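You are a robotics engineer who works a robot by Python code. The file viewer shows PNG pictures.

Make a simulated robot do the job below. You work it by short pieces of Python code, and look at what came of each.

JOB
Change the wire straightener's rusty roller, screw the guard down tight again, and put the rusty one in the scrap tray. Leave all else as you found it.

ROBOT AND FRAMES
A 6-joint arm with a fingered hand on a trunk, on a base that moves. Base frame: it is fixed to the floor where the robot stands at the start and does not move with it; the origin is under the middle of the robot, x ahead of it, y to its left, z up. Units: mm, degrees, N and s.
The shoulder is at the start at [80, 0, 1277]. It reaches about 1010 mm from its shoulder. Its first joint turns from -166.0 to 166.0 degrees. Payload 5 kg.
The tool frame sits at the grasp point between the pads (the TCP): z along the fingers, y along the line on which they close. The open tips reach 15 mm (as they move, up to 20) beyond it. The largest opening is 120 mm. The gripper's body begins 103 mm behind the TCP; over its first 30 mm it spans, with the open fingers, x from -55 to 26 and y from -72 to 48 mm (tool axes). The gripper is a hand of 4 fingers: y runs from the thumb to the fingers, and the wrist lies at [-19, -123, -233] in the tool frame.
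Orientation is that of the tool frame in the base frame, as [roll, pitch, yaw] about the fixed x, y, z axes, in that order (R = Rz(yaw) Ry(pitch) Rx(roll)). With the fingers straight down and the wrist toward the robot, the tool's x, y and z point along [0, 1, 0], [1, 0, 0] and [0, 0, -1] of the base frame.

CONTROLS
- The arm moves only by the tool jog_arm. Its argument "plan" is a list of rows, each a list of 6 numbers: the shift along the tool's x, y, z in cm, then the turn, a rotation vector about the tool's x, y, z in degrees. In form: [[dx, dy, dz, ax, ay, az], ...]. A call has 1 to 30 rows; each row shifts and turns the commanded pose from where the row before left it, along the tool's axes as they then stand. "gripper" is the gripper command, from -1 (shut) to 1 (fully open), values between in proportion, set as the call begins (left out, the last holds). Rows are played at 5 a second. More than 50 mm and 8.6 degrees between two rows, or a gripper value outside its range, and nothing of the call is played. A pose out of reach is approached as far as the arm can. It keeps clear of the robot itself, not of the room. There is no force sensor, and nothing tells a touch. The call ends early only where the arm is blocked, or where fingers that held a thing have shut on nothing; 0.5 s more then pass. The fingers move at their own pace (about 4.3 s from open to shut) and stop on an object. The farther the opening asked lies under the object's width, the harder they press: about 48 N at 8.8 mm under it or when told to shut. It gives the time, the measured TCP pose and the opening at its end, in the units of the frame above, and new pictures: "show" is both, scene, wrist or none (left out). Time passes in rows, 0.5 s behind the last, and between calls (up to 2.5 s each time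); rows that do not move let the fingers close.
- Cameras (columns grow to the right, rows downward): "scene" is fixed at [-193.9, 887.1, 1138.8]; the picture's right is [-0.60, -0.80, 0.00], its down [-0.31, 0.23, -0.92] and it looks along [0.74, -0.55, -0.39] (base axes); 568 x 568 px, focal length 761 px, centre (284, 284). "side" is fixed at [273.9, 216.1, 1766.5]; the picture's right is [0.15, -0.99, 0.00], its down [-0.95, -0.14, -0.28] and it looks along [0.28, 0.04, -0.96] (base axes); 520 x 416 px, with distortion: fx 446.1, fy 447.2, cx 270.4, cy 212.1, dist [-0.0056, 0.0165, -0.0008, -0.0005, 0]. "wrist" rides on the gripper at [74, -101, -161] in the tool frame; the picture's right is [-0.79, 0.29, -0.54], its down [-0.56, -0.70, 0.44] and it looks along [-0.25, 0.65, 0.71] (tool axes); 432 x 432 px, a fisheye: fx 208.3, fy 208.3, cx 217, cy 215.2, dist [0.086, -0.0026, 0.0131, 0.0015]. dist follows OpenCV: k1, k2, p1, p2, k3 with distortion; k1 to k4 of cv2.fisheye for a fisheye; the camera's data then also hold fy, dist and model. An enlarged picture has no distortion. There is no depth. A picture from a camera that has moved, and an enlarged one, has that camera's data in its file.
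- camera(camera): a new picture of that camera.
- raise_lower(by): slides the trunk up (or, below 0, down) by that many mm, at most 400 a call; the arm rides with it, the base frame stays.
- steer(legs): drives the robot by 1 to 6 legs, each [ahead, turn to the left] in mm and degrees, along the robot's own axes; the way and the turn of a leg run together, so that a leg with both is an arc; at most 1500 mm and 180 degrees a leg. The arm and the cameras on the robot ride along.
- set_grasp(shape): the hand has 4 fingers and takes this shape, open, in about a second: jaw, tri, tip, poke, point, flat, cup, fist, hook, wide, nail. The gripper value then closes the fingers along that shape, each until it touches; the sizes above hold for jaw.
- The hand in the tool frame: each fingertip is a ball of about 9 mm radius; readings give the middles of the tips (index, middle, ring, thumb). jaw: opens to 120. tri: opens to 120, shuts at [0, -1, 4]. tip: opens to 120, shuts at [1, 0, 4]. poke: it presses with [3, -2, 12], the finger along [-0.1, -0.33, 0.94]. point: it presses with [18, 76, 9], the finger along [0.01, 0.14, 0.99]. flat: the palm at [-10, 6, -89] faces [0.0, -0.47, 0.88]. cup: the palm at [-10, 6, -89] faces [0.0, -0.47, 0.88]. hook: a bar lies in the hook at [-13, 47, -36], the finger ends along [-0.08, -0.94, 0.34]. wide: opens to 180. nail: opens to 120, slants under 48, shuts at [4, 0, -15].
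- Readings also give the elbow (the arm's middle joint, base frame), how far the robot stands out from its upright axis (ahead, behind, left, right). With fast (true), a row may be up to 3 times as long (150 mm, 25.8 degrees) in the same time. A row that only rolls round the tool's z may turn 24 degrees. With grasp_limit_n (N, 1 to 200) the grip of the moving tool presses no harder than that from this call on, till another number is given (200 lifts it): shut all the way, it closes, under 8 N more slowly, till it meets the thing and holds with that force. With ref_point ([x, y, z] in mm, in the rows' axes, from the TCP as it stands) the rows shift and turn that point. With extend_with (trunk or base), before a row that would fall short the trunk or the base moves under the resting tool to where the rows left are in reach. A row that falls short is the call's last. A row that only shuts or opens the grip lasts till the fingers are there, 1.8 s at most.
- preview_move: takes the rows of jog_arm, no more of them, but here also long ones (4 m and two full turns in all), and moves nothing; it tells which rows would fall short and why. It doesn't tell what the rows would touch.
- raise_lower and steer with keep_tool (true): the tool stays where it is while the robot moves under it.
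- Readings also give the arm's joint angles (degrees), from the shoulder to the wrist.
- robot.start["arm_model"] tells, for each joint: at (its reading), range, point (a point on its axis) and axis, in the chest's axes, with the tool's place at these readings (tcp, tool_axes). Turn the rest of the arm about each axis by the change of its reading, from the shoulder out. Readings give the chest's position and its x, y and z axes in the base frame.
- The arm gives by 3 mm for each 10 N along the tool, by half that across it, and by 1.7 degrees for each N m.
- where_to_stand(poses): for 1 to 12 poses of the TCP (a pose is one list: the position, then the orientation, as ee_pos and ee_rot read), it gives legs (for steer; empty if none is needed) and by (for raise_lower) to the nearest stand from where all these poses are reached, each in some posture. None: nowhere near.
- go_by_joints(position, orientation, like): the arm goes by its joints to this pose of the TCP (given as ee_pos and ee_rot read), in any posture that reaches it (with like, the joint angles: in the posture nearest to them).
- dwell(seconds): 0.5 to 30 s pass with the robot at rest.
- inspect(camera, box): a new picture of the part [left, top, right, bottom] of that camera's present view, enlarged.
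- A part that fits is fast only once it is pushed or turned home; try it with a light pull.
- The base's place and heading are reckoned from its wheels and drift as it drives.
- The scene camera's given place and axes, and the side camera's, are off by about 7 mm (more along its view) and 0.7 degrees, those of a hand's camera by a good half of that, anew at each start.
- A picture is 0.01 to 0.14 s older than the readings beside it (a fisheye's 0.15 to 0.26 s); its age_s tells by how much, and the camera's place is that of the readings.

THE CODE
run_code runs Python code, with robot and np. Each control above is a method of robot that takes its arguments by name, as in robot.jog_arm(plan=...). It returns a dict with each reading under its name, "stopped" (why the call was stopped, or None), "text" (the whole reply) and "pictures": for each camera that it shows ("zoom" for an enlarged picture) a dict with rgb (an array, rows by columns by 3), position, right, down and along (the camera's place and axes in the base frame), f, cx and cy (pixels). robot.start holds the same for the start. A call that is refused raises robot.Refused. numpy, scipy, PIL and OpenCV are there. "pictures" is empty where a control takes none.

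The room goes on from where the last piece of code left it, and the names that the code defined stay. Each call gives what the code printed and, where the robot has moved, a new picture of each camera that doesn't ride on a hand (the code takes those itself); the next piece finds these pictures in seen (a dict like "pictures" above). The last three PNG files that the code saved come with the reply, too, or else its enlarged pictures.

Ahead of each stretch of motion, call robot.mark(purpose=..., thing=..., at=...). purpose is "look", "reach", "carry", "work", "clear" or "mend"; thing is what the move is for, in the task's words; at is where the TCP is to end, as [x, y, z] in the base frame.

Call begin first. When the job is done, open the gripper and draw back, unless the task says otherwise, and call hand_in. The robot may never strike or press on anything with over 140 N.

Request:
begin()

```text
The code runs in /workdir/runs/start0.
time_s: 0.0
ee_pos: [579.5, -138.0, 935.2]
ee_rot: [179.9, 0.1, 90.0]
opening: 119.3
shape: jaw
fingertips: [[7.3, 67.9, 4.5], [-13.8, 68.9, 5.0], [-36.1, 68.8, 0.5], [0.3, -68.9, 1.7]]
joint angles: [22.8, 21.0, 0.0, 124.1, 14.3, -109.8, -13.6]
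elbow: [246.6, -67.6, 911.1]
trunk travel left (down, up): [-557.0, 283.0]
robot x, y, heading: [-2.2, 6.1, 0.3]
stands out: [671.0, 296.0, 338.0, 338.0]
chest position: [0.0, -0.2, 1277.1]
chest axes: [[1.0, 0.0, -0.0001], [0.0, 1.0, 0.0], [0.0001, 0.0, 1.0]]
at 0 s; pictures: scene, side
```

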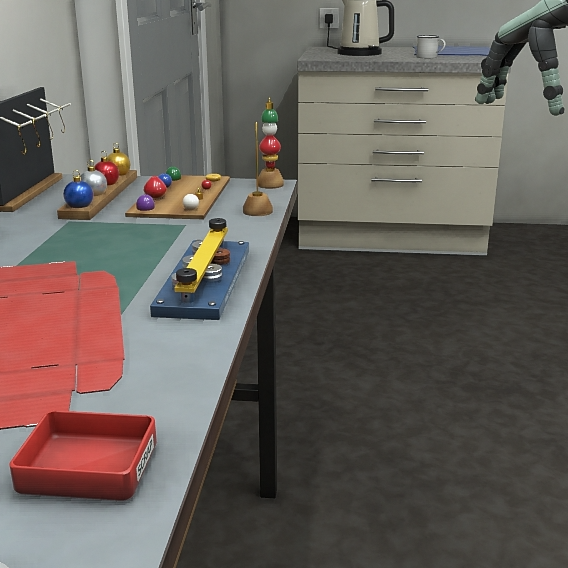

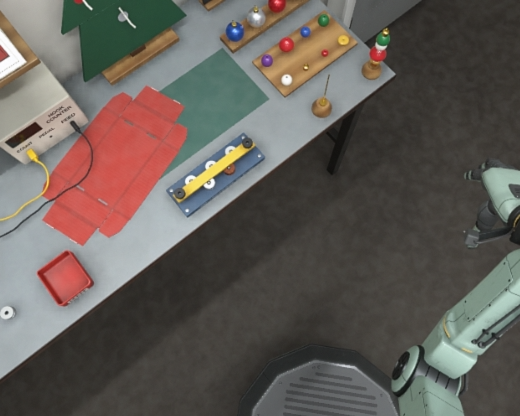

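```python
from PIL import Image
import cv2, json
print({k:(v if k not in('pictures',) else list(v.keys())) for k,v in robot.start.items()})
r=robot.inspect(camera="side",box=[160,120,272,225]); z1=r['pictures']['zoom']; print({k:v for k,v in z1.items() if k!='rgb'}, z1['rgb'].shape)
r=robot.inspect(camera="scene",box=[140,205,265,330]); z2=r['pictures']['zoom']
r=robot.inspect(camera="side",box=[0,240,110,340]); z3=r['pictures']['zoom']
```

```text
{'stopped': None, 'text': 'time_s: 0.0\nee_pos: [579.5, -138.0, 935.2]\nee_rot: [179.9, 0.1, 90.0]\nopening: 119.3\nshape: jaw\nfingertips: [[7.3, 67.9, 4.5], [-13.8, 68.9, 5.0], [-36.1, 68.8, 0.5], [0.3, -68.9, 1.7]]\njoint angles: [22.8, 21.0, 0.0, 124.1, 14.3, -109.8, -13.6]\nelbow: [246.6, -67.6, 911.1]\ntrunk travel left (down, up): [-557.0, 283.0]\nrobot x, y, heading: [-2.2, 6.1, 0.3]\nstands out: [671.0, 296.0, 338.0, 338.0]\nchest position: [0.0, -0.2, 1277.1]\nchest axes: [[1.0, 0.0, -0.0001], [0.0, 1.0, 0.0], [0.0001, 0.0, 1.0]]', 'time_s': 0.0, 'ee_pos': [579.5, -138.0, 935.2], 'ee_rot': [179.9, 0.1, 90.0], 'opening': 119.3, 'shape': 'jaw', 'fingertips': [[7.3, 67.9, 4.5], [-13.8, 68.9, 5.0], [-36.1, 68.8, 0.5], [0.3, -68.9, 1.7]], 'joint angles': [22.8, 21.0, 0.0, 124.1, 14.3, -109.8, -13.6], 'elbow': [246.6, -67.6, 911.1], 'trunk travel left (down, up)': [-557.0, 283.0], 'robot x, y, heading': [-2.2, 6.1, 0.3], 'stands out': [671.0, 296.0, 338.0, 338.0], 'chest position': [0.0, -0.2, 1277.1], 'chest axes': [[1.0, 0.0, -0.0001], [0.0, 1.0, 0.0], [0.0001, 0.0, 1.0]], 'pictures': ['scene', 'wrist', 'side'], 'arm_model': {'at': [22.76, 21.02, 0.0, 124.14, 14.32, -109.79, -13.59], 'range': [[-164.0, 164.0], [-66.0, 124.0], [0.0, 0.0], [2.0, 147.0], [-164.0, 164.0], [-115.0, 115.0], [-172.0, 172.0]], 'point': [[79.9,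 0.1, 105.1], [79.9, 0.1, 0.1], [120.3, -16.9, -113.9], [247.9, -70.5, -366.0], [334.5, -106.8, -298.9], [456.2, -157.8, -109.1], [498.4, -157.9, -165.1]], 'axis': [[0.0001, 0.0, -1.0], [-0.3869, -0.9221, 0.0], [0.0, 0.0, 0.0], [-0.3869, -0.9221, 0.0], [0.5266, -0.221, 0.8209], [-0.1878, -0.972, -0.1412], [0.6018, -0.0002, -0.7987]], 'slides': [False, False, False, False, False, False, False], 'tcp': [579.1, -138.5, -342.2], 'tool_axes': [[0.0001, 1.0, -0.0002], [1.0, -0.0001, -0.0001], [-0.0001, -0.0002, -1.0]]}}
{'position': array([ 273.9,  216.1, 1766.5]), 'right': array([ 0.1469, -0.9891,  0.    ]), 'down': array([-0.9492, -0.141 , -0.2813]), 'along': array([ 0.2782,  0.0413, -0.9596]), 'f': 1778.0, 'cx': 476.7, 'cy': 365.8, 'age_s': 0.099} (417, 520, 3)
at 0 s; pictures: 002_zoom.png, 003_zoom.png, 004_zoom.png
```

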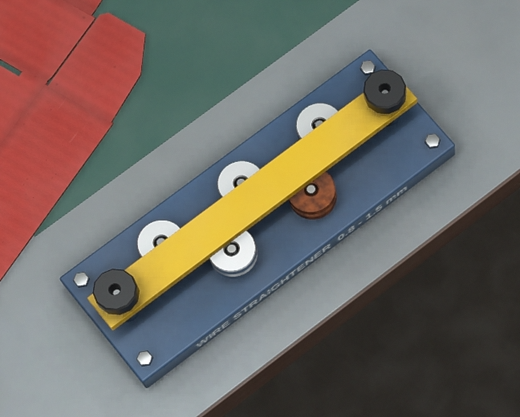

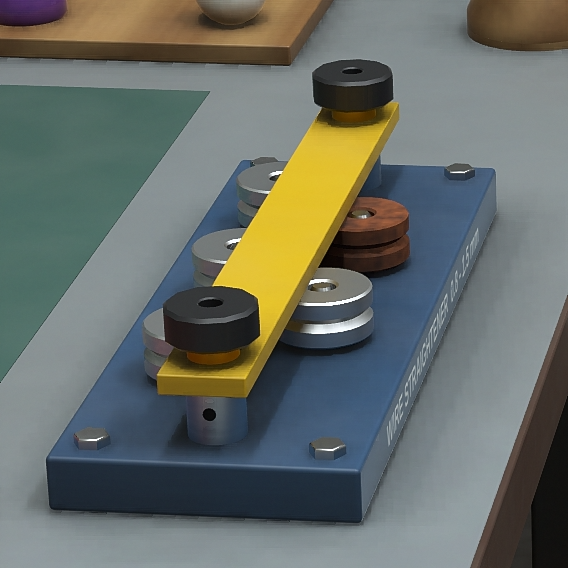

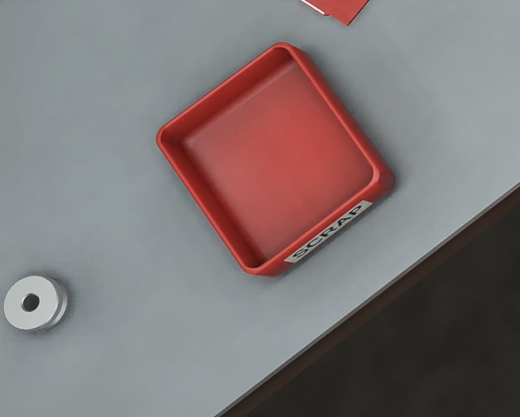

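```python
Z={}
def zoom(cam,box,name=None):
    r=robot.inspect(camera=cam,box=box); z=r['pictures']['zoom']
    if name: Z[name]=z
    return z
Z['s_all']=z1; Z['c_all']=z2; Z['s_tray']=z3
zoom("scene",[160,258,215,313],'c_A')
zoom("scene",[194,212,249,267],'c_B')
zoom("scene",[0,380,188,568],'c_tray')
```

```text
at 0 s; pictures: 005_zoom.png, 006_zoom.png, 007_zoom.png
```

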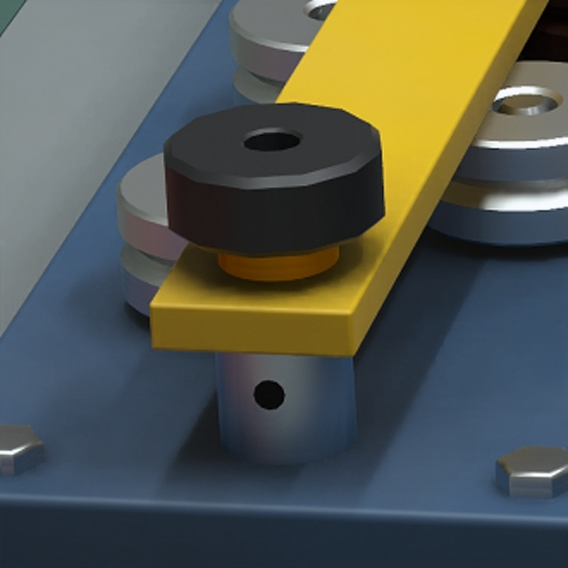

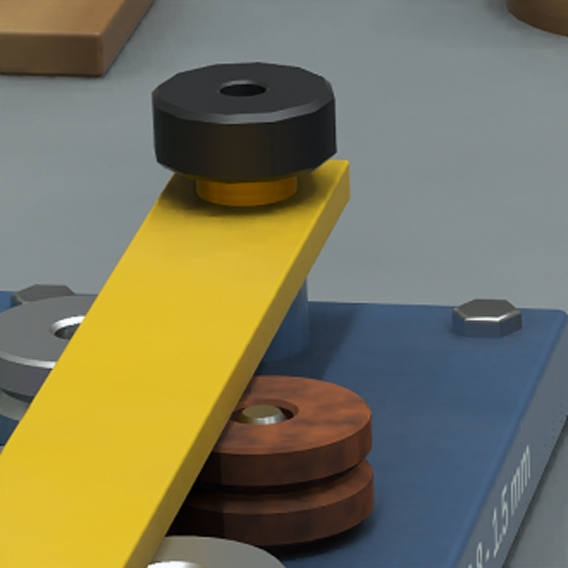

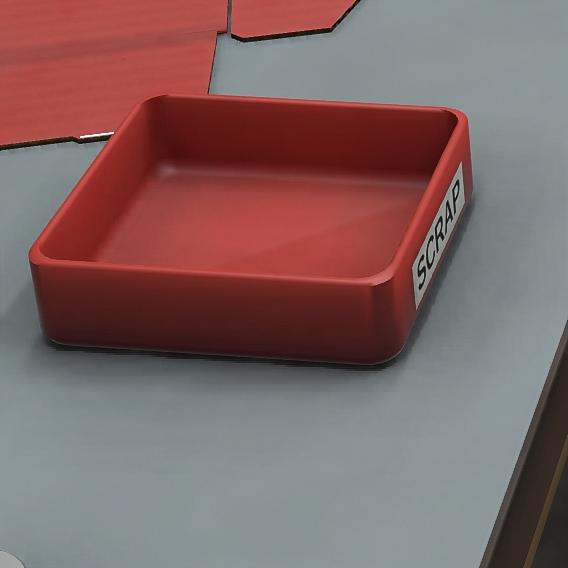

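```python
zoom("side",[160,165,230,221],'s_A')
zoom("side",[205,127,275,183],'s_B')
zoom("side",[0,285,70,341],'s_new')
```

```text
at 0 s; pictures: 008_zoom.png, 009_zoom.png, 010_zoom.png
```

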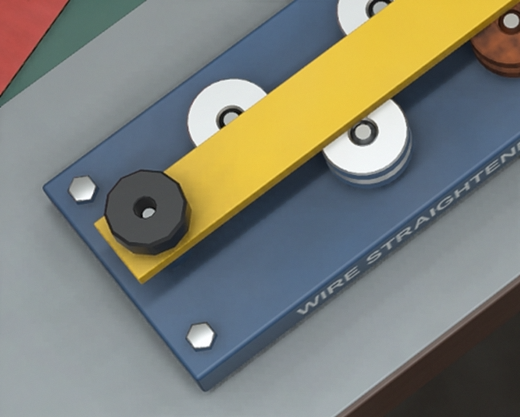

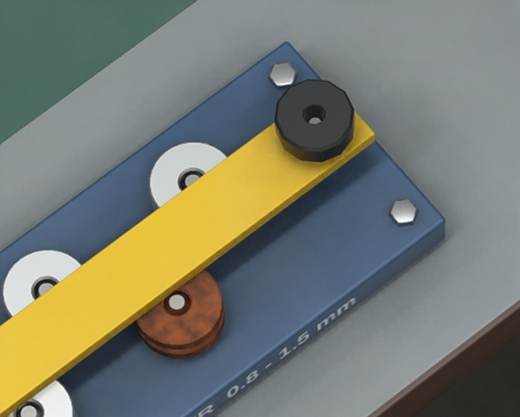

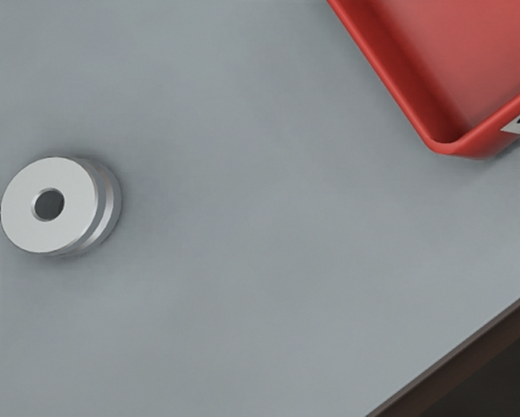

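```python
np.set_printoptions(precision=1,suppress=True,linewidth=150)
def ray(p,u,v):
    if p.get('dist') is not None and 'model' in p:
        K=np.array([[p['f'],0,p['cx']],[0,p.get('fy',p['f']),p['cy']],[0,0,1.]])
        pt=np.array([[[u,v]]],float)
        if 'fish' in str(p['model']): x,y=cv2.fisheye.undistortPoints(pt,K,np.array(p['dist'],float))[0,0]
        else: x,y=cv2.undistortPoints(pt,K,np.array(p['dist'],float))[0,0]
    else:
        x=(u-p['cx'])/p['f']; y=(v-p['cy'])/p['f']
    d=np.array(p['along'])+x*np.array(p['right'])+y*np.array(p['down'])
    return np.array(p['position'],float),d/np.linalg.norm(d)
def tri(*rays):
    A=np.zeros((3,3));b=np.zeros(3)
    for o,d in rays:
        M=np.eye(3)-np.outer(d,d);A+=M;b+=M@o
    x=np.linalg.solve(A,b)
    return x,[round(float(np.linalg.norm(np.cross(x-o,d))),2) for o,d in rays]
def onz(p,u,v,z):
    o,d=ray(p,u,v); return o+d*(z-o[2])/d[2]
def proj(p,X):
    d=np.atleast_2d(np.array(X,float))-np.array(p['position'])
    x=d@np.array(p['right']);y=d@np.array(p['down']);w=d@np.array(p['along'])
    if p.get('dist') is not None and 'model' in p:
        K=np.array([[p['f'],0,p['cx']],[0,p.get('fy',p['f']),p['cy']],[0,0,1.]])
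        P=np.stack([x,y,w],1).reshape(-1,1,3)
        if 'fish' in str(p['model']): return cv2.fisheye.projectPoints(P,np.zeros(3),np.zeros(3),K,np.array(p['dist'],float))[0].reshape(-1,2)
        return cv2.projectPoints(P,np.zeros(3),np.zeros(3),K,np.array(p['dist'],float))[0].reshape(-1,2)
    return np.stack([p['cx']+p['f']*x/w,p['cy']+p['f']*y/w],1)
obs={
'nutA':(('s_A',145,207),('c_A',273,139)),
'nutB':(('s_B',313.5,114),('c_B',243,88.5)),
'rusty':(('s_B',177,302),('c_B',262,412)),
'rollN':(('s_A',362.5,131),('c_A',525,101)),
'boltAn':(('s_A',201,335),('c_all',327,444)),
'boltAf':(('s_A',81.5,188.5),('c_all',92,435)),
'boltBn':(('s_B',403,210.5),('c_B',487,309)),
'plAn':(('s_A',202,384),('c_all',361,469)),
'plAf':(('s_A',43,187),('c_all',48,457)),
'plBn':(('s_B',444,219),('c_all',496,168)),
'gAn':(('s_A',140,278),('c_A',353,313)),
'gAf':(('s_A',94,224),('c_A',151,306)),
'gBn':(('s_B',375,133),('c_B',348,160)),
}
P={}
for k,v in obs.items():
    P[k],e=tri(*[ray(Z[a],b,c) for a,b,c in v]); print(k,P[k],e)
d=P['nutB']-P['nutA'];print(np.linalg.norm(d),np.degrees(np.arctan2(d[1],d[0])))
for k in ['wrist','side']: print({a:b for a,b in robot.start['pictures'][k].items() if a!='rgb'})
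Image.fromarray(robot.start['pictures']['wrist']['rgb']).resize((864,864),Image.LANCZOS).save('w.png')
```

```text
nutA [569.5 470.  795.6] [1.3, 1.3]
nutB [715.4 335.6 797.1] [2.48, 2.48]
rusty [654.5 371.4 774.4] [2.27, 2.27]
rollN [610.7 411.8 774. ] [2.09, 2.09]
boltAn [540.9 453.  759.7] [1.53, 1.53]
boltAf [583.6 500.8 759.7] [1.34, 1.34]
boltBn [701.4 305.1 761.8] [2.94, 2.94]
plAn [526.3 450.7 756.7] [0.83, 0.83]
plAf [583.3 514.2 756.8] [1.13, 1.13]
plBn [701.3 291.3 759. ] [3.32, 3.32]
gAn [551.1 470.9 779.8] [1.39, 1.39]
gAf [566.5 488.9 779.9] [1.19, 1.19]
gBn [718.6 316.7 781.9] [2.59, 2.59]
198.4026038539296 -42.639571531369086
{'position': array([ 479.7,  -66.1, 1095.3]), 'right': array([ 0.3, -0.8,  0.5]), 'down': array([-0.7, -0.6, -0.4]), 'along': array([ 0.7, -0.3, -0.7]), 'f': 208.3, 'cx': 217.0, 'cy': 215.2, 'fy': 208.3, 'dist': array([ 0.1, -0. ,  0. ,  0. ]), 'model': 'fisheye', 'age_s': 0.243}
{'position': array([ 273.9,  216.1, 1766.5]), 'right': array([ 0.1, -1. ,  0. ]), 'down': array([-0.9, -0.1, -0.3]), 'along': array([ 0.3,  0. , -1. ]), 'f': 446.1, 'cx': 270.4, 'cy': 212.1, 'fy': 447.2, 'dist': array([-0.,  0., -0., -0.,  0.]), 'model': 'radial', 'age_s': 0.099}
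at 0 s; pictures: w.png
```

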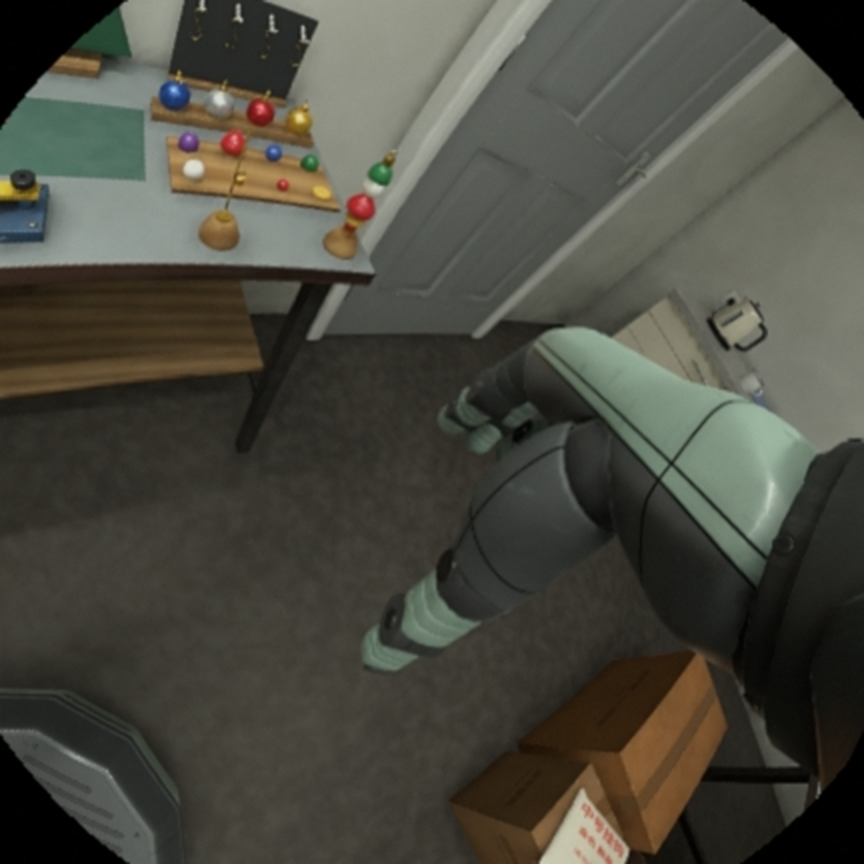

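```python
from scipy.spatial.transform import Rotation as Rot
from scipy.optimize import least_squares
AM=robot.start['arm_model']
q0=np.array(AM['at']);PT=np.array(AM['point']);AX=np.array(AM['axis']);RG=np.array(AM['range'])
def fk(q):
    R=np.eye(3);t=np.zeros(3)
    for i in range(7):
        if i==2: continue
        Ri=Rot.from_rotvec(AX[i]/np.linalg.norm(AX[i])*np.radians(q[i]-q0[i])).as_matrix()
        t=t+R@(PT[i]-Ri@PT[i]);R=R@Ri
    return R@np.array(AM['tcp'])+t,R@np.array(AM['tool_axes']).T
idx=[0,1,3,4,5,6]
def Rdown(yaw): return Rot.from_euler('xyz',[180,0,yaw],degrees=True).as_matrix()
def ik(p,R,qs,base=(0,0,0),zc=1277.):
    Rb=Rot.from_euler('z',base[2],degrees=True).as_matrix()
    pc=Rb.T@(np.array(p)-np.array([base[0],base[1],zc]));Rc=Rb.T@R
    def f(x):
        q=np.zeros(7);q[idx]=x
        a,B=fk(q);return np.r_[a-pc,200*Rot.from_matrix(B@Rc.T).as_rotvec()]
    s=least_squares(f,np.clip(np.array(qs)[idx],RG[idx,0]+.01,RG[idx,1]-.01),bounds=(RG[idx,0],RG[idx,1]),max_nfev=40)
    q=np.zeros(7);q[idx]=s.x;return q,np.linalg.norm(s.fun)
for nm,uv,z in [('edge1',(200,416),745),('edge2',(520,171),745)]: print(nm,onz(Z['s_all'],*uv,z))
print('table z',tri(ray(Z['s_A'],206,392),ray(Z['c_all'],361,522)))
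print('new',onz(Z['s_new'],48,204,760))
print('tray',[onz(Z['s_tray'],*uv,775) for uv in [(283,40),(154,135),(253,279),(385,180)]])
for zc in (1277,1150,1080):
  for nm in ('nutA','nutB'):
    p=P[nm]; az=np.degrees(np.arctan2(p[1],p[0]-80))
    print(zc,nm,az)
    for sg in (1,-1):
        q=q0.copy();q[0]=-az
        for dy in range(0,121,30):
            q,e=ik(p,Rdown(90+az+sg*dy),q,zc=zc); print('  ',round(90+az+sg*dy),q,round(e,1))
```

```text
edge1 [515.2 418.  745. ]
edge2 [698.2 252.  745. ]
table z (array([527.1, 451.8, 741.4]), [1.7, 1.7])
new [252.5 800.9 760. ]
tray [array([406.6, 700.2, 775. ]), array([346.5, 754.1, 775. ]), array([281.2, 681. , 775. ]), array([341.4, 626.1, 775. ])]
1277 nutA 43.836868911503956
   134 [-41.8  28.2   0.   83.9   1.3 -75.1  -1.9] 0.0
   164 [-36.2  32.8   0.   76.   22.  -78.8 -36.1] 0.0
   194 [-33.5  42.5   0.   58.3  34.6 -87.2 -67.9] 0.0
   224 [ -33.9   65.2    0.    11.9   36.5  -85.7 -105.6] 0.0
   254 [ -36.6   66.5    0.    11.9   28.8  -94.4 -128.6] 31.1
   134 [-41.8  28.2   0.   83.9   1.3 -75.1  -1.9] 0.0
   104 [-48.4  29.4   0.   81.9 -20.3 -80.1  32.4] 0.0
   74 [-53.   36.    0.   70.2 -34.2 -91.   63.8] 0.0
   44 [ -54.4   48.     0.    47.7  -37.  -100.9   95. ] 0.0
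   14 [-52.9  65.7   0.   11.9 -28.3 -98.5 129.5] 13.6
1277 nutB 27.84167681506879
   118 [-26.   34.2   0.   73.8   1.2 -71.   -1.9] 0.0
   148 [-20.7  39.2   0.   64.6  22.2 -74.1 -37.6] 0.0
   178 [-18.1  51.5   0.   41.   35.  -80.  -72.1] 0.0
   208 [ -18.5   66.     0.    11.9   36.4  -80.9 -105.5] 22.5
   238 [ -21.    67.3    0.    11.9   28.8  -89.8 -128.7] 53.7
   118 [-26.   34.2   0.   73.8   1.2 -71.   -1.9] 0.0
   88 [-32.1  35.5   0.   71.5 -20.4 -75.9  33.7] 0.0
   58 [-36.4  43.1   0.   57.4 -34.2 -86.   66.6] 0.0
   28 [-37.8  65.4   0.   11.9 -36.5 -85.7 105.5] 0.4
   -2 [-36.4  66.5   0.   11.9 -28.3 -93.8 129. ] 36.1
1150 nutA 43.836868911503956
   134 [-41.8  35.7   0.   93.8   1.2 -92.5  -1.5] 0.0
   164 [-36.2  39.5   0.   86.3  21.7 -94.7 -29.8] 0.0
   194 [ -33.5   47.5    0.    70.5   35.3 -101.3  -58. ] 0.0
   224 [ -33.9   59.6    0.    45.6   38.6 -108.   -88.6] 0.0
   254 [ -36.5   75.7    0.    11.9   30.2 -106.4 -123.3] 13.2
   134 [-41.8  35.7   0.   93.8   1.2 -92.5  -1.5] 0.0
   104 [-48.4  36.7   0.   91.9 -20.1 -96.3  26.5] 0.0
   74 [ -53.    42.3    0.    80.9  -35.6 -105.    54. ] 0.0
   44 [ -54.4   51.7    0.    61.9  -40.7 -114.9   83.3] 0.0
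   14 [ -52.9   70.7    0.    21.6  -30.9 -115.   121.6] 3.6
1150 nutB 27.84167681506879
   118 [-26.   40.8   0.   84.2   1.1 -88.   -1.5] 0.0
   148 [-20.7  45.    0.   75.8  21.3 -89.8 -31.3] 0.0
   178 [-18.1  54.2   0.   56.9  34.6 -95.4 -61.5] 0.0
   208 [-18.4  75.5   0.   11.9  36.5 -92.7 -99.3] 4.1
   238 [ -20.8   76.4    0.    11.9   30.  -101.6 -123.6] 36.9
   118 [-26.   40.8   0.   84.2   1.1 -88.   -1.5] 0.0
   88 [-32.1  41.8   0.   82.1 -19.8 -91.9  27.8] 0.0
   58 [ -36.4   48.     0.    69.6  -34.7 -100.1   56.9] 0.0
   28 [ -37.8   59.9    0.    45.1  -38.5 -107.9   88.6] 0.0
   -2 [ -36.5   75.8    0.    11.9  -29.7 -106.   124.2] 18.3
1080 nutA 43.836868911503956
   134 [ -41.8   41.7    0.    96.3    1.2 -101.    -1.4] 0.0
   164 [ -36.2   45.1    0.    88.9   22.1 -102.3  -26.7] 0.0
   194 [ -33.5   52.3    0.    73.3   36.5 -107.5  -53.4] 0.0
   224 [ -33.9   63.2    0.    49.8   40.5 -114.1  -83.2] 0.0
   254 [ -36.5   80.9    0.    11.9   31.3 -111.9 -120.2] 8.5
   134 [ -41.8   41.7    0.    96.3    1.2 -101.    -1.4] 0.0
   104 [ -48.4   42.6    0.    94.4  -20.6 -104.2   23.5] 0.0
   74 [ -53.    47.6    0.    83.6  -37.1 -111.4   49.1] 0.0
   44 [ -54.9   55.     0.    64.4  -44.9 -115.    77.4] 26.4
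   14 [ -52.9   84.9    0.     2.   -29.8 -111.6  124.4] 8.5
1080 nutB 27.84167681506879
   118 [-26.   46.3   0.   86.7   1.1 -96.   -1.4] 0.0
   148 [-20.7  50.1   0.   78.5  21.5 -97.1 -28.4] 0.0
   178 [ -18.1   58.5    0.    60.2   35.2 -101.6  -57.1] 0.0
   208 [ -18.4   77.9    0.    18.1   37.2 -100.5  -93.9] 0.0
   238 [ -20.7   81.5    0.    11.9   30.9 -107.  -120.8] 32.7
   118 [-26.   46.3   0.   86.7   1.1 -96.   -1.4] 0.0
   88 [-32.1  47.2   0.   84.6 -20.1 -99.3  25.1] 0.0
   58 [ -36.4   52.9    0.    72.5  -35.7 -106.4   52.3] 0.0
   28 [ -37.8   63.6    0.    49.3  -40.4 -114.    83.3] 0.0
   -2 [ -36.6   81.     0.    11.9  -30.8 -111.5  121.4] 13.8
at 0 s; pictures: none, as the robot has not moved
```

```python
def yawrange(p,base,zc,step=15,minel=25):
    sh=np.array(base[:2])+80*np.array([np.cos(np.radians(base[2])),np.sin(np.radians(base[2]))])
    az=np.degrees(np.arctan2(p[1]-sh[1],p[0]-sh[0]));out=[]
    for sg in (-1,1):
        q=q0.copy();q[0]=-(az-base[2]);last=None
        for dy in range(0,181,step):
            q,e=ik(p,Rdown(90+az+sg*dy),q,base,zc)
            if e>0.3 or q[3]<minel or abs(q[5])>112: break
            last=sg*dy
        out.append(last)
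    return round(90+az),out
for zc in (1200,1277,1350,1420,1500):
    print(zc,[(d,yawrange([80+d,0,796],(0,0,0),zc)[1]) for d in (450,500,550,600,650)])
poses=[[570,470,796,180,0,y] for y in (20,134,250)]+[[715,336,796,180,0,y] for y in (0,118,235)]+[[252,801,760,180,0,160]]
print(robot.where_to_stand(poses=poses)['text'])
```

```text
1200 [(450, [-45, 45]), (500, [-45, 45]), (550, [-60, 60]), (600, [-60, 75]), (650, [-75, 105])]
1277 [(450, [-60, 60]), (500, [-60, 75]), (550, [-75, 75]), (600, [-90, 105]), (650, [-105, 90])]
1350 [(450, [-75, 90]), (500, [-90, 90]), (550, [-90, 105]), (600, [-120, 105]), (650, [-90, 75])]
1420 [(450, [-90, 105]), (500, [-105, 150]), (550, [-135, 105]), (600, [-105, 90]), (650, [-75, 60])]
1500 [(450, [-165, 165]), (500, [-120, 105]), (550, [-105, 75]), (600, [-75, 60]), (650, [-45, 30])]
legs: None
by: None
at 0 s; pictures: scene, side
```

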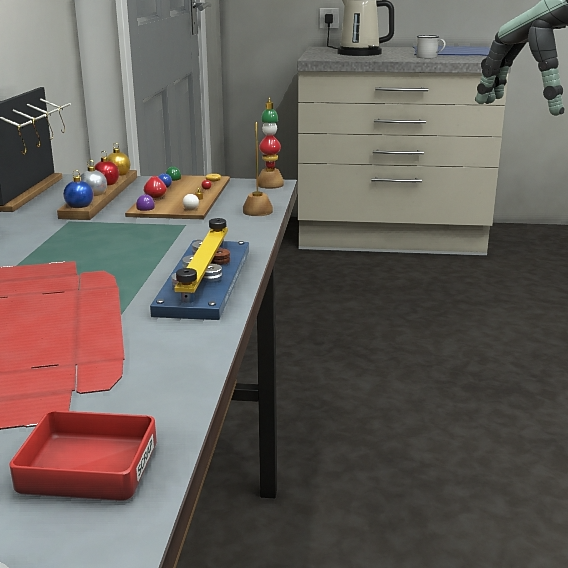

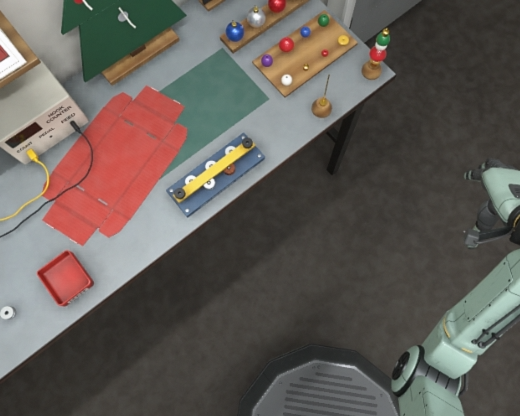

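```python
def brief(r):
    print('t',r['time_s'],'pos',r['ee_pos'],'rot',r['ee_rot'],'open',r['opening'],'stopped',r['stopped']);print('  tips',r['fingertips'],'q',r['joint angles'])
robot.mark(purpose="reach",thing="guard's right thumb nut",at=[715,336,797])
r=robot.steer(legs=[[90,25]]); print(r['text'])
r=robot.set_grasp(shape="tri"); print(r['text']); LAST=r
w=robot.camera(camera="wrist")['pictures']['wrist']
Image.fromarray(w['rgb']).resize((864,864),Image.LANCZOS).save('w.png')
```

```text
time_s: 2.0
ee_pos: [673.3, 136.5, 935.9]
ee_rot: [179.9, -0.1, 114.7]
opening: 119.6
shape: jaw
fingertips: [[7.3, 67.9, 4.5], [-13.8, 68.9, 5.0], [-36.1, 68.8, 0.5], [-0.3, -69.4, 2.3]]
joint angles: [22.8, 21.1, 0.0, 124.1, 14.3, -109.8, -13.6]
elbow: [343.9, 56.4, 910.8]
trunk travel left (down, up): [-557.0, 283.0]
robot x, y, heading: [88.0, 20.6, 24.7]
stands out: [671.0, 296.0, 338.0, 338.0]
chest position: [89.8, 19.1, 1277.4]
chest axes: [[0.9083, 0.4184, 0.0003], [-0.4184, 0.9083, 0.0003], [-0.0001, -0.0004, 1.0]]
time_s: 2.9
ee_pos: [673.4, 136.2, 935.8]
ee_rot: [179.9, -0.1, 114.7]
opening: 118.5
shape: tri
fingertips: [[11.2, 68.3, 4.0], [-10.1, 69.1, 4.8], [-33.3, -8.7, -63.4], [-0.3, -69.4, 2.3]]
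joint angles: [22.8, 21.1, 0.0, 124.1, 14.3, -109.8, -13.6]
elbow: [342.7, 59.2, 911.1]
trunk travel left (down, up): [-557.0, 283.0]
robot x, y, heading: [87.9, 20.6, 24.7]
stands out: [671.0, 296.0, 338.0, 338.0]
chest position: [89.9, 19.5, 1277.4]
chest axes: [[0.9086, 0.4176, 0.0], [-0.4176, 0.9086, 0.0001], [0.0, -0.0001, 1.0]]
at 3 s; pictures: scene, side, w.png
```

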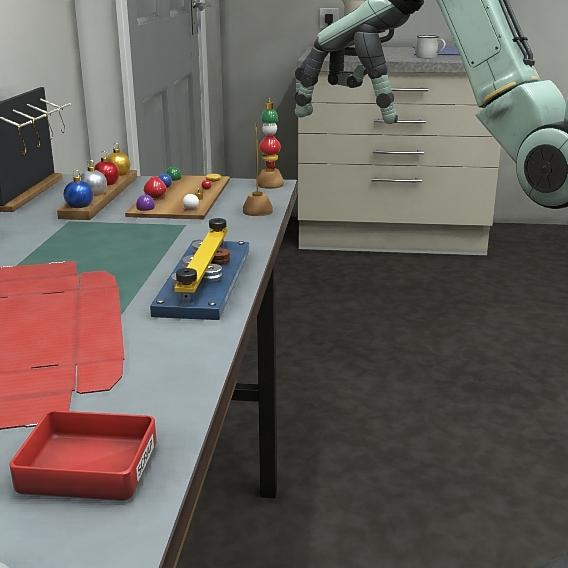

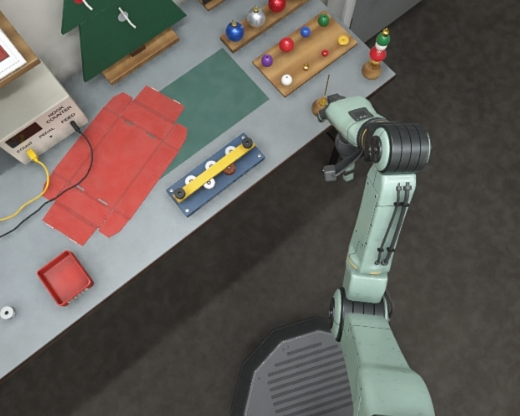

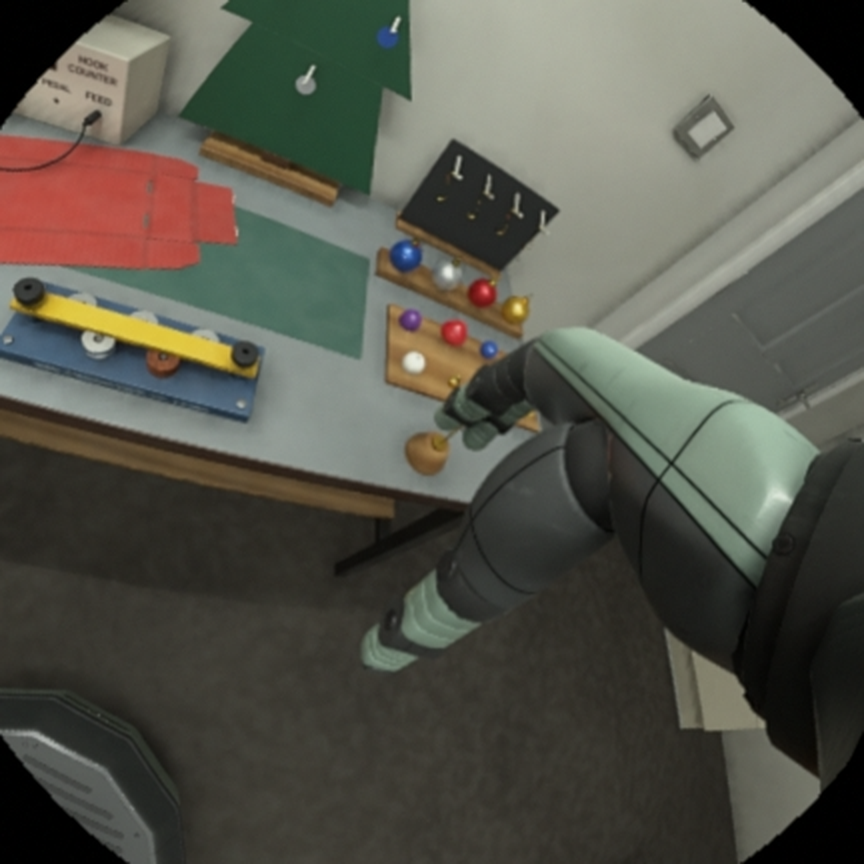

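```python
POSE={}
def wz(box,name):
    r=robot.inspect(camera="wrist",box=[int(round(b)) for b in box]); z=r['pictures']['zoom']; Z[name]=z
    POSE[name]=(np.array(r.get('ee_pos',LAST['ee_pos'])),np.array(r.get('ee_rot',LAST['ee_rot'])))
    return r
r=wz([0,125,76,201],'w1A'); print(r.keys()); 
with np.printoptions(precision=4): print({k:v for k,v in Z['w1A'].items() if k!='rgb'},Z['w1A']['rgb'].shape, POSE)
r=wz([62,146,138,222],'w1B')
zoom("scene",[285,30,410,155],'c_hand1'); POSE['c_hand1']=(np.array(LAST['ee_pos']),np.array(LAST['ee_rot']),np.array(LAST['fingertips']))
def up(name,s=2,fn=None,pts=None):
    im=cv2.resize(Z[name]['rgb'],None,fx=s,fy=s,interpolation=cv2.INTER_CUBIC)
    if pts is not None:
        for u,v in pts: cv2.drawMarker(im,(int(round((u+.5)*s-.5)),int(round((v+.5)*s-.5))),(255,0,255),cv2.MARKER_CROSS,12,1)
    Image.fromarray(im).save(fn or name+'.png')
def Rm(e): return Rot.from_euler('xyz',e,degrees=True).as_matrix()
up('w1A',pts=proj(Z['w1A'],list(P.values())));up('w1B',pts=proj(Z['w1B'],list(P.values())))
tips=np.array(LAST['ee_pos'])+np.array(LAST['fingertips'])@Rm(LAST['ee_rot']).T
up('c_hand1',1.5,pts=proj(Z['c_hand1'],tips))
```

```text
dict_keys(['stopped', 'text', '2.78 times; it has an f, cx and cy of its own', 'pictures'])
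{'position': array([ 552.9,  159.4, 1095.9]), 'right': array([ 0.5902, -0.5975,  0.5429]), 'down': array([-0.4034, -0.8008, -0.4428]), 'along': array([ 0.6992,  0.0423, -0.7136]), 'f': 579.5, 'cx': 875.5, 'cy': 420.1, 'age_s': 0.236} (432, 432, 3) {'w1A': (array([673.4, 136.2, 935.8]), array([179.9,  -0.1, 114.7]))}
at 3 s; pictures: w1A.png, w1B.png, c_hand1.png
```

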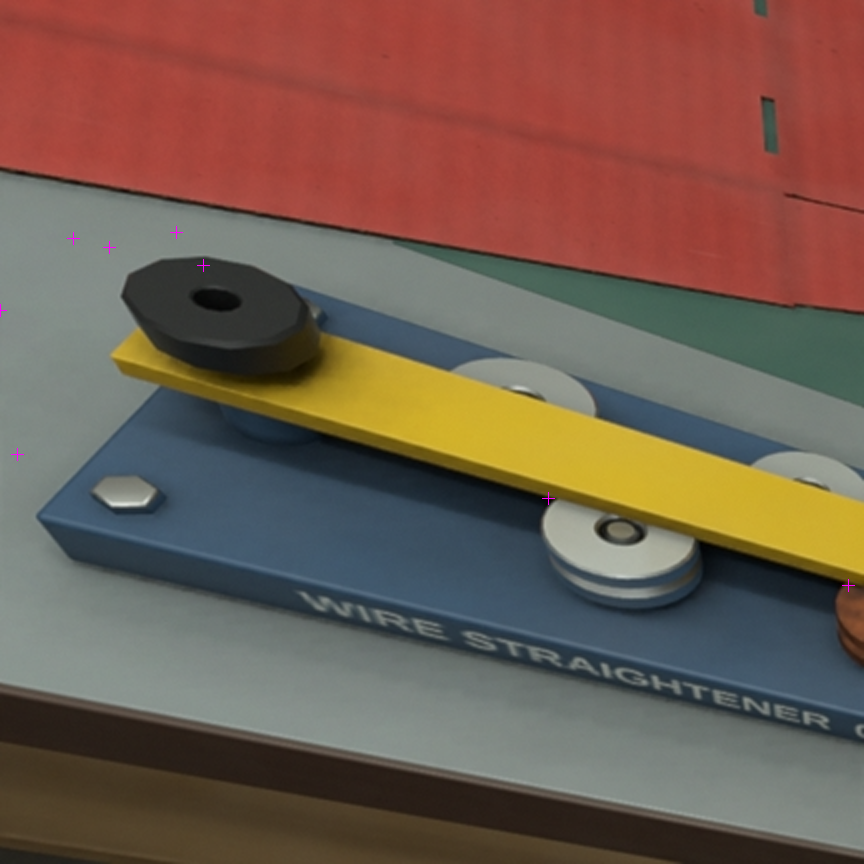

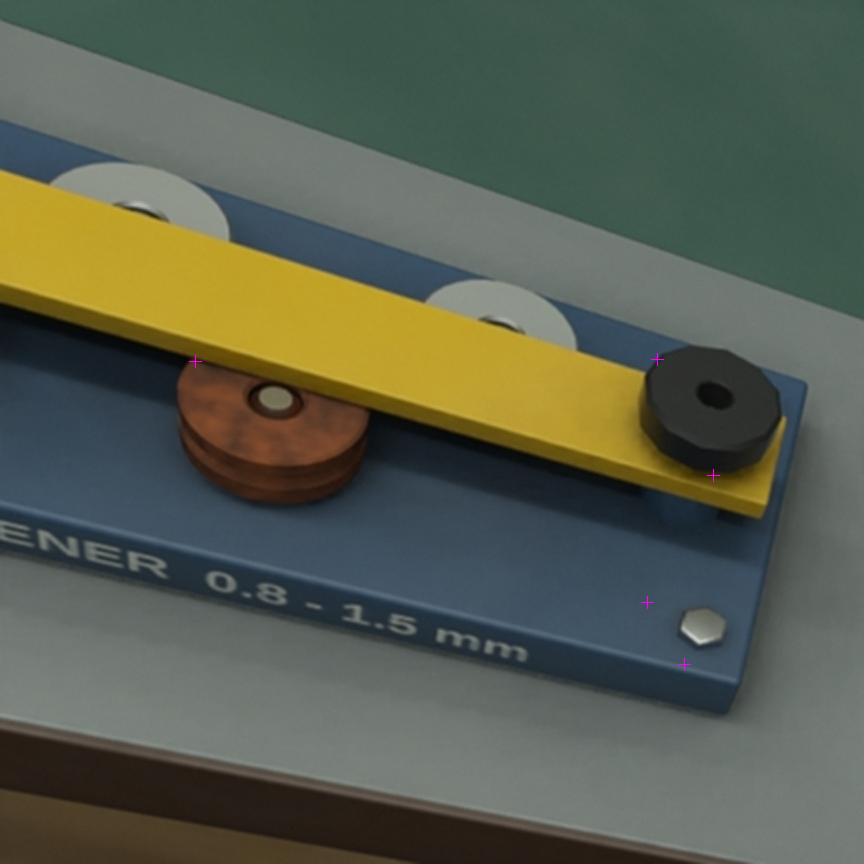

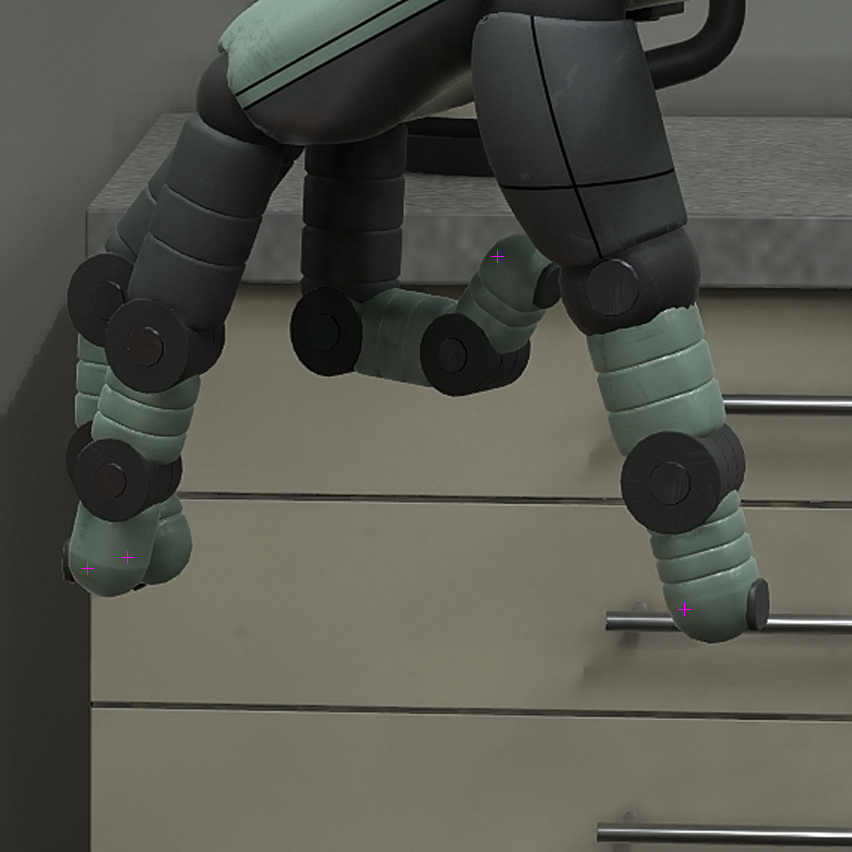

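```python
OBS=[]
for k,v in obs.items():
    for a,b,c in v: OBS.append((a,k,b,c))
OBS+= [('s_B','plBf',287,41.5),('c_all','plBf',241,160)]
def add(name,d,s=2):
    for k,(U,V) in d.items(): OBS.append((name,k,(U+.5)/s-.5,(V+.5)/s-.5))
add('w1A',dict(nutA=(216,298),rollN=(621,529),boltAn=(126,492),plAn=(38,516),gAn=(111,355)))
add('w1B',dict(rusty=(275,399),nutB=(714,395),boltBn=(703,625),plBn=(739,683),plBf=(807,382),gBn=(767,503)))
P['plBf']=P['plBn']+P['plAf']-P['plAn']
KNOWN=[('c_hand1',tips[0],109/1.5,557/1.5),('c_hand1',tips[3],711/1.5,599/1.5)]
CAL={'c':np.zeros(6),'s':np.zeros(6),'w':np.zeros(6)}
def camof(name,cal=None,extra=None):
    p=dict(Z[name]);c=(cal or CAL)[name[0]]
    R=np.stack([p['right'],p['down'],p['along']],1)
    pos=np.array(p['position'])+R@c[:3]; R=R@Rot.from_rotvec(np.radians(c[3:])).as_matrix()
    if extra is not None:
        pos=pos+extra[:3];R=R@Rot.from_rotvec(np.radians(extra[3:])).as_matrix()
    p.update(position=pos,right=R[:,0],down=R[:,1],along=R[:,2]);return p
SAMEZ=[['nutA','nutB'],['rusty','rollN'],['boltAn','boltAf','boltBn','boltBf'],['plAn','plAf','plBn','plBf'],['gAn','gAf','gBn','gBf']]
import re
def BA(verbose=True):
    global CAL,EX
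    names=sorted({o[1] for o in OBS}); stn=sorted({re.match(r'w\d+',o[0]).group() for o in OBS if o[0][0]=='w'})
    pics=sorted({o[0] for o in OBS}|{k[0] for k in KNOWN})
    def un(x):
        cal={'c':x[0:6],'s':x[6:12],'w':x[12:18]}
        L={n:x[18+3*i:21+3*i] for i,n in enumerate(names)};o=18+3*len(names)
        ex={n:x[o+6*i:o+6*i+6] for i,n in enumerate(stn)};return cal,L,ex
    def f(x):
        cal,L,ex=un(x);res=[]
        C={n:camof(n,cal,ex[re.match(r'w\d+',n).group()] if n[0]=='w' else None) for n in pics}
        for a,k,u,v in OBS: res+=list((proj(C[a],L[k])[0]-[u,v])/(1.5 if k[:2] in('pl','gA','gB') else 0.8))
        for a,X,u,v in KNOWN: res+=list((proj(C[a],X)[0]-[u,v])/(1.0*C[a]['f']/np.linalg.norm(X-C[a]['position'])))
        for c,(sp,sr) in dict(c=(7,.6),s=(7,.6),w=(3,.3)).items(): res+=list(cal[c][:3]/sp)+list(cal[c][3:]/sr)
        for n in stn: res+=list(ex[n][:3]/.2)+list(ex[n][3:]/.04)
        for g in SAMEZ:
            g=[n for n in g if n in L]
            if g:
                m=np.mean([L[n][2] for n in g]);res+=[(L[n][2]-m)/.15 for n in g]
        return np.array(res)
    x0=np.r_[CAL['c'],CAL['s'],CAL['w'],np.concatenate([P[n] for n in names]),np.zeros(6*len(stn))]
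    s=least_squares(f,x0,loss='soft_l1',f_scale=2);CAL,L,EX=un(s.x);P.update(L)
    sd=np.sqrt(np.diag(np.linalg.pinv(s.jac.T@s.jac)));_,SL,_=un(sd)
    if verbose:
        with np.printoptions(precision=2):
            print(CAL,'rms',np.sqrt(np.mean(s.fun**2)))
            for n in names: print(n,L[n],SL[n])
            for i,o in enumerate(OBS):
                if np.abs(s.fun[2*i:2*i+2]).max()>2: print('big',o,s.fun[2*i:2*i+2])
BA()
# motion helpers
CP=np.array(LAST['ee_pos'],float);CR=Rm(LAST['ee_rot'])
def rows_of(poses):
    p,R=CP.copy(),CR.copy();rows=[]
    for p2,R2 in poses:
        rows.append([float(a) for a in np.r_[R.T@(p2-p)/10,np.degrees(Rot.from_matrix(R.T@R2).as_rotvec())]]);p,R=p2,R2
    return rows
def yaw_of(R): return np.degrees(np.arctan2(R[1,0],R[0,0]))
CY=yaw_of(CR)
def path(wps,v=40,w=8.0,blend=25,vend=None):
    # wps: [x,y,z,yaw]; corners rounded, eased at both ends
    W=np.array([np.r_[CP,CY]]+[np.array(a,float) for a in wps]);pts=[W[0]]
    for i in range(1,len(W)-1):
        a,b,c=W[i-1],W[i],W[i+1];la=np.linalg.norm((a-b)[:3])+1e-6;lc=np.linalg.norm((c-b)[:3])+1e-6
        s=b+(a-b)*min(blend/la,.5);e=b+(c-b)*min(blend/lc,.5)
        for t in np.linspace(0,1,15): pts.append((1-t)**2*s+2*t*(1-t)*b+t*t*e)
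    pts.append(W[-1]);pts=np.array(pts);d=np.diff(pts,axis=0)
    c=np.r_[0,np.cumsum(np.maximum(np.linalg.norm(d[:,:3],axis=1)/v,np.abs(d[:,3])/w)+1e-9)]
    n=1
    while True:
        sp=np.minimum(1,np.minimum((np.arange(n)+.7)/3,(n-1-np.arange(n)+.5)/3))
        if sp.sum()>=c[-1]: break
        n+=1
    s=np.cumsum(sp)/sp.sum()*c[-1]
    return np.stack([np.interp(s,c,pts[:,j]) for j in range(4)],1)
LOG=[]
def play(Q,opening=None,quiet=False,**kw):
    global CP,CR,CY,LAST
    poses=[(np.array(q[:3],float),Rdown(q[3])) for q in Q]
    if opening is not None: kw['gripper']=float(opening/60-1)
    r=robot.jog_arm(plan=rows_of(poses),**kw);LAST=r
    CP,CR=poses[-1];CY=float(Q[-1][3]);LOG.append((CP.copy(),CY,{k:v for k,v in r.items() if k!='pictures'}))
    if not quiet or r['stopped']:
        print('cmd',CP,round(CY,1),'rows',len(Q));brief(r)
    if r['stopped']: print(r['text']); raise RuntimeError('stopped')
    return r
nb=P['nutB']
robot.mark(purpose="reach",thing="guard's right thumb nut",at=[float(a) for a in nb])
play(path([[nb[0]-12,nb[1]-45,890,68]]),opening=50)
w=robot.camera(camera="wrist")['pictures']['wrist'];Z['w2']=w
up('w2',pts=proj(camof('w2'),list(P.values())))
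```

```text
{'c': array([ 2.5 , -1.92,  9.07, -0.11, -0.39,  0.1 ]), 's': array([ 1.76, -0.74, -4.9 ,  0.08,  0.19,  0.44]), 'w': array([ 2.81, -1.45, -8.39,  0.03, -0.16,  0.2 ])} rms 0.5185299831332859
boltAf [590.37 498.89 757.06] [3.54 2.52 1.95]
boltAn [547.11 451.12 757.05] [3.31 2.48 1.94]
boltBn [709.82 301.87 757.15] [3.61 2.46 1.93]
gAf [573.07 487.02 777.31] [3.45 2.49 1.84]
gAn [557.21 469.09 777.3 ] [3.35 2.48 1.84]
gBn [727.32 313.52 777.32] [3.68 2.43 1.84]
nutA [576.1  468.06 792.79] [3.37 2.45 1.75]
nutB [723.99 332.53 792.71] [3.64 2.38 1.75]
plAf [590.2  512.29 754.11] [3.6  2.56 1.99]
plAn [533.07 449.02 754.11] [3.28 2.51 1.98]
plBf [767.12 350.46 754.09] [3.97 2.46 1.99]
plBn [709.92 288.06 754.12] [3.63 2.5  1.98]
rollN [617.7  409.45 770.58] [3.39 2.38 1.85]
rusty [662.08 368.75 770.51] [3.47 2.36 1.85]
big ('s_A', 'plAn', 202, 384) [-0.79 -2.41]
cmd [712.  287.5 890. ] 68.0 rows 9
t 5.0 pos [713.0, 286.6, 888.4] rot [179.9, 0.4, 67.7] open 50.3 stopped None
  tips [[11.2, 33.6, 3.5], [-11.5, 34.1, 3.9], [-33.6, -8.2, -65.1], [-0.5, -35.1, 2.2]] q [-6.8, 27.1, 0.0, 103.1, -30.3, -104.2, 39.2]
at 5 s; pictures: scene, side, w2.png
```

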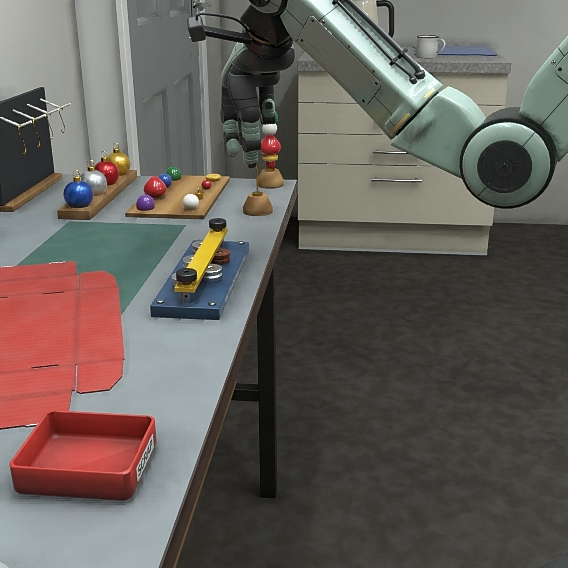

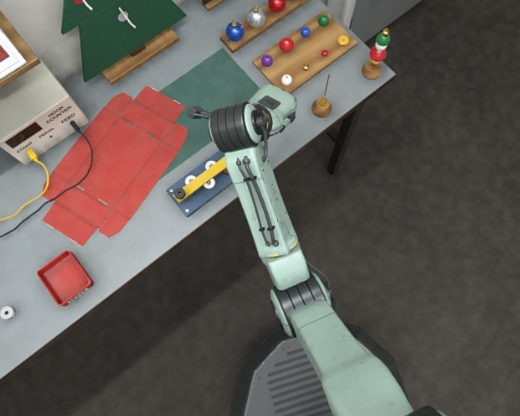

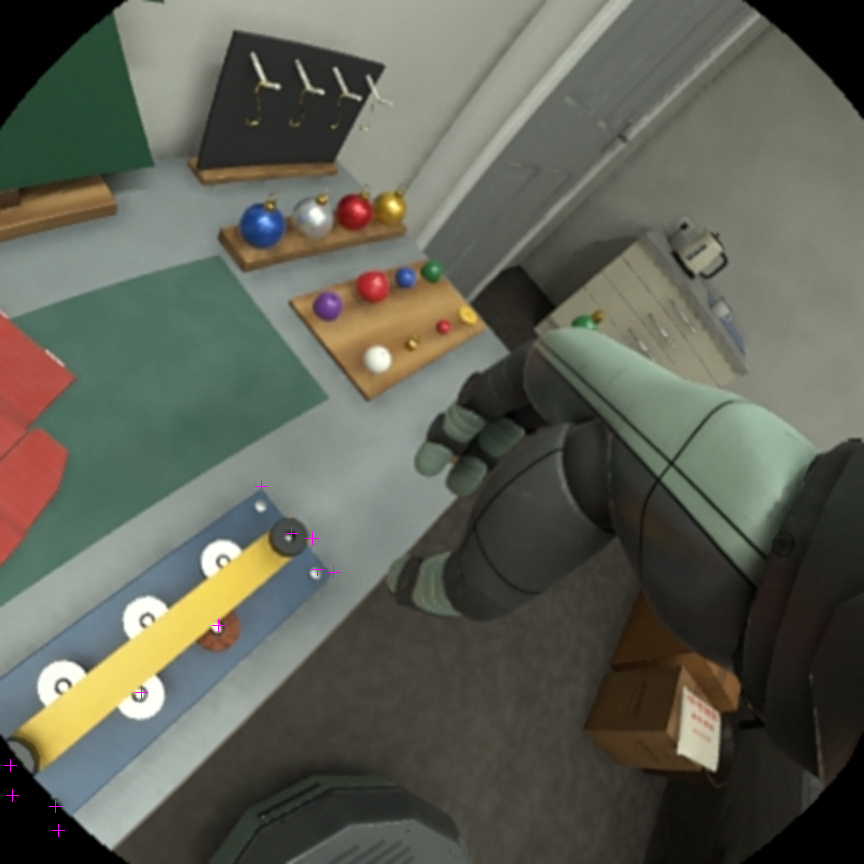

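```python
def wzoom(name,X,half=36,show=True,pts=None):
    base=re.match(r'w\d+',name).group()
    if base not in Z: Z[base]=robot.camera(camera="wrist")['pictures']['wrist']
    u,v=proj(camof(base),X)[0];u=np.clip(u,half,432-half);v=np.clip(v,half,432-half)
    wz([u-half,v-half,u+half,v+half],name)
    if show: up(name,pts=None if pts is None else proj(camof(name),pts))
wzoom('w2B',(P['nutB']+P['plBn']+P['plBf'])/3)
wzoom('w2R',(P['rusty']+P['rollN'])/2+[-5,20,0],56)
r=robot.camera(camera='scene');print(r['text'])
with np.printoptions(precision=4):
    for n in ['w1A','w2','w2B','w2R']:
        p=Z[n];Rc=np.stack([p['right'],p['down'],p['along']],1)
        ep,er=POSE.get(n,POSE['w2B']);R=Rm(er)
        print(n,p['position'],R.T@(p['position']-ep),(R.T@Rc).T.ravel())
```

```text
taken
w1A [ 552.9  159.4 1095.9] [  71.7097  -99.5014 -160.149 ] [-0.7885  0.2875 -0.5438 -0.5597 -0.7019  0.4406 -0.255   0.6517  0.7143]
w2 [ 648.6  393.8 1049.8] [  73.6169  -99.9785 -162.0926] [-0.7901  0.2886 -0.5407 -0.5596 -0.6995  0.4445 -0.2499  0.6538  0.7142]
w2B [ 648.6  393.8 1049.8] [  73.6169  -99.9785 -162.0926] [-0.7901  0.2886 -0.5407 -0.5596 -0.6995  0.4445 -0.2499  0.6538  0.7142]
w2R [ 648.6  393.8 1049.8] [  73.6169  -99.9785 -162.0926] [-0.7901  0.2886 -0.5407 -0.5596 -0.6995  0.4445 -0.2499  0.6538  0.7142]
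at 5 s; pictures: w2B.png, w2R.png
```

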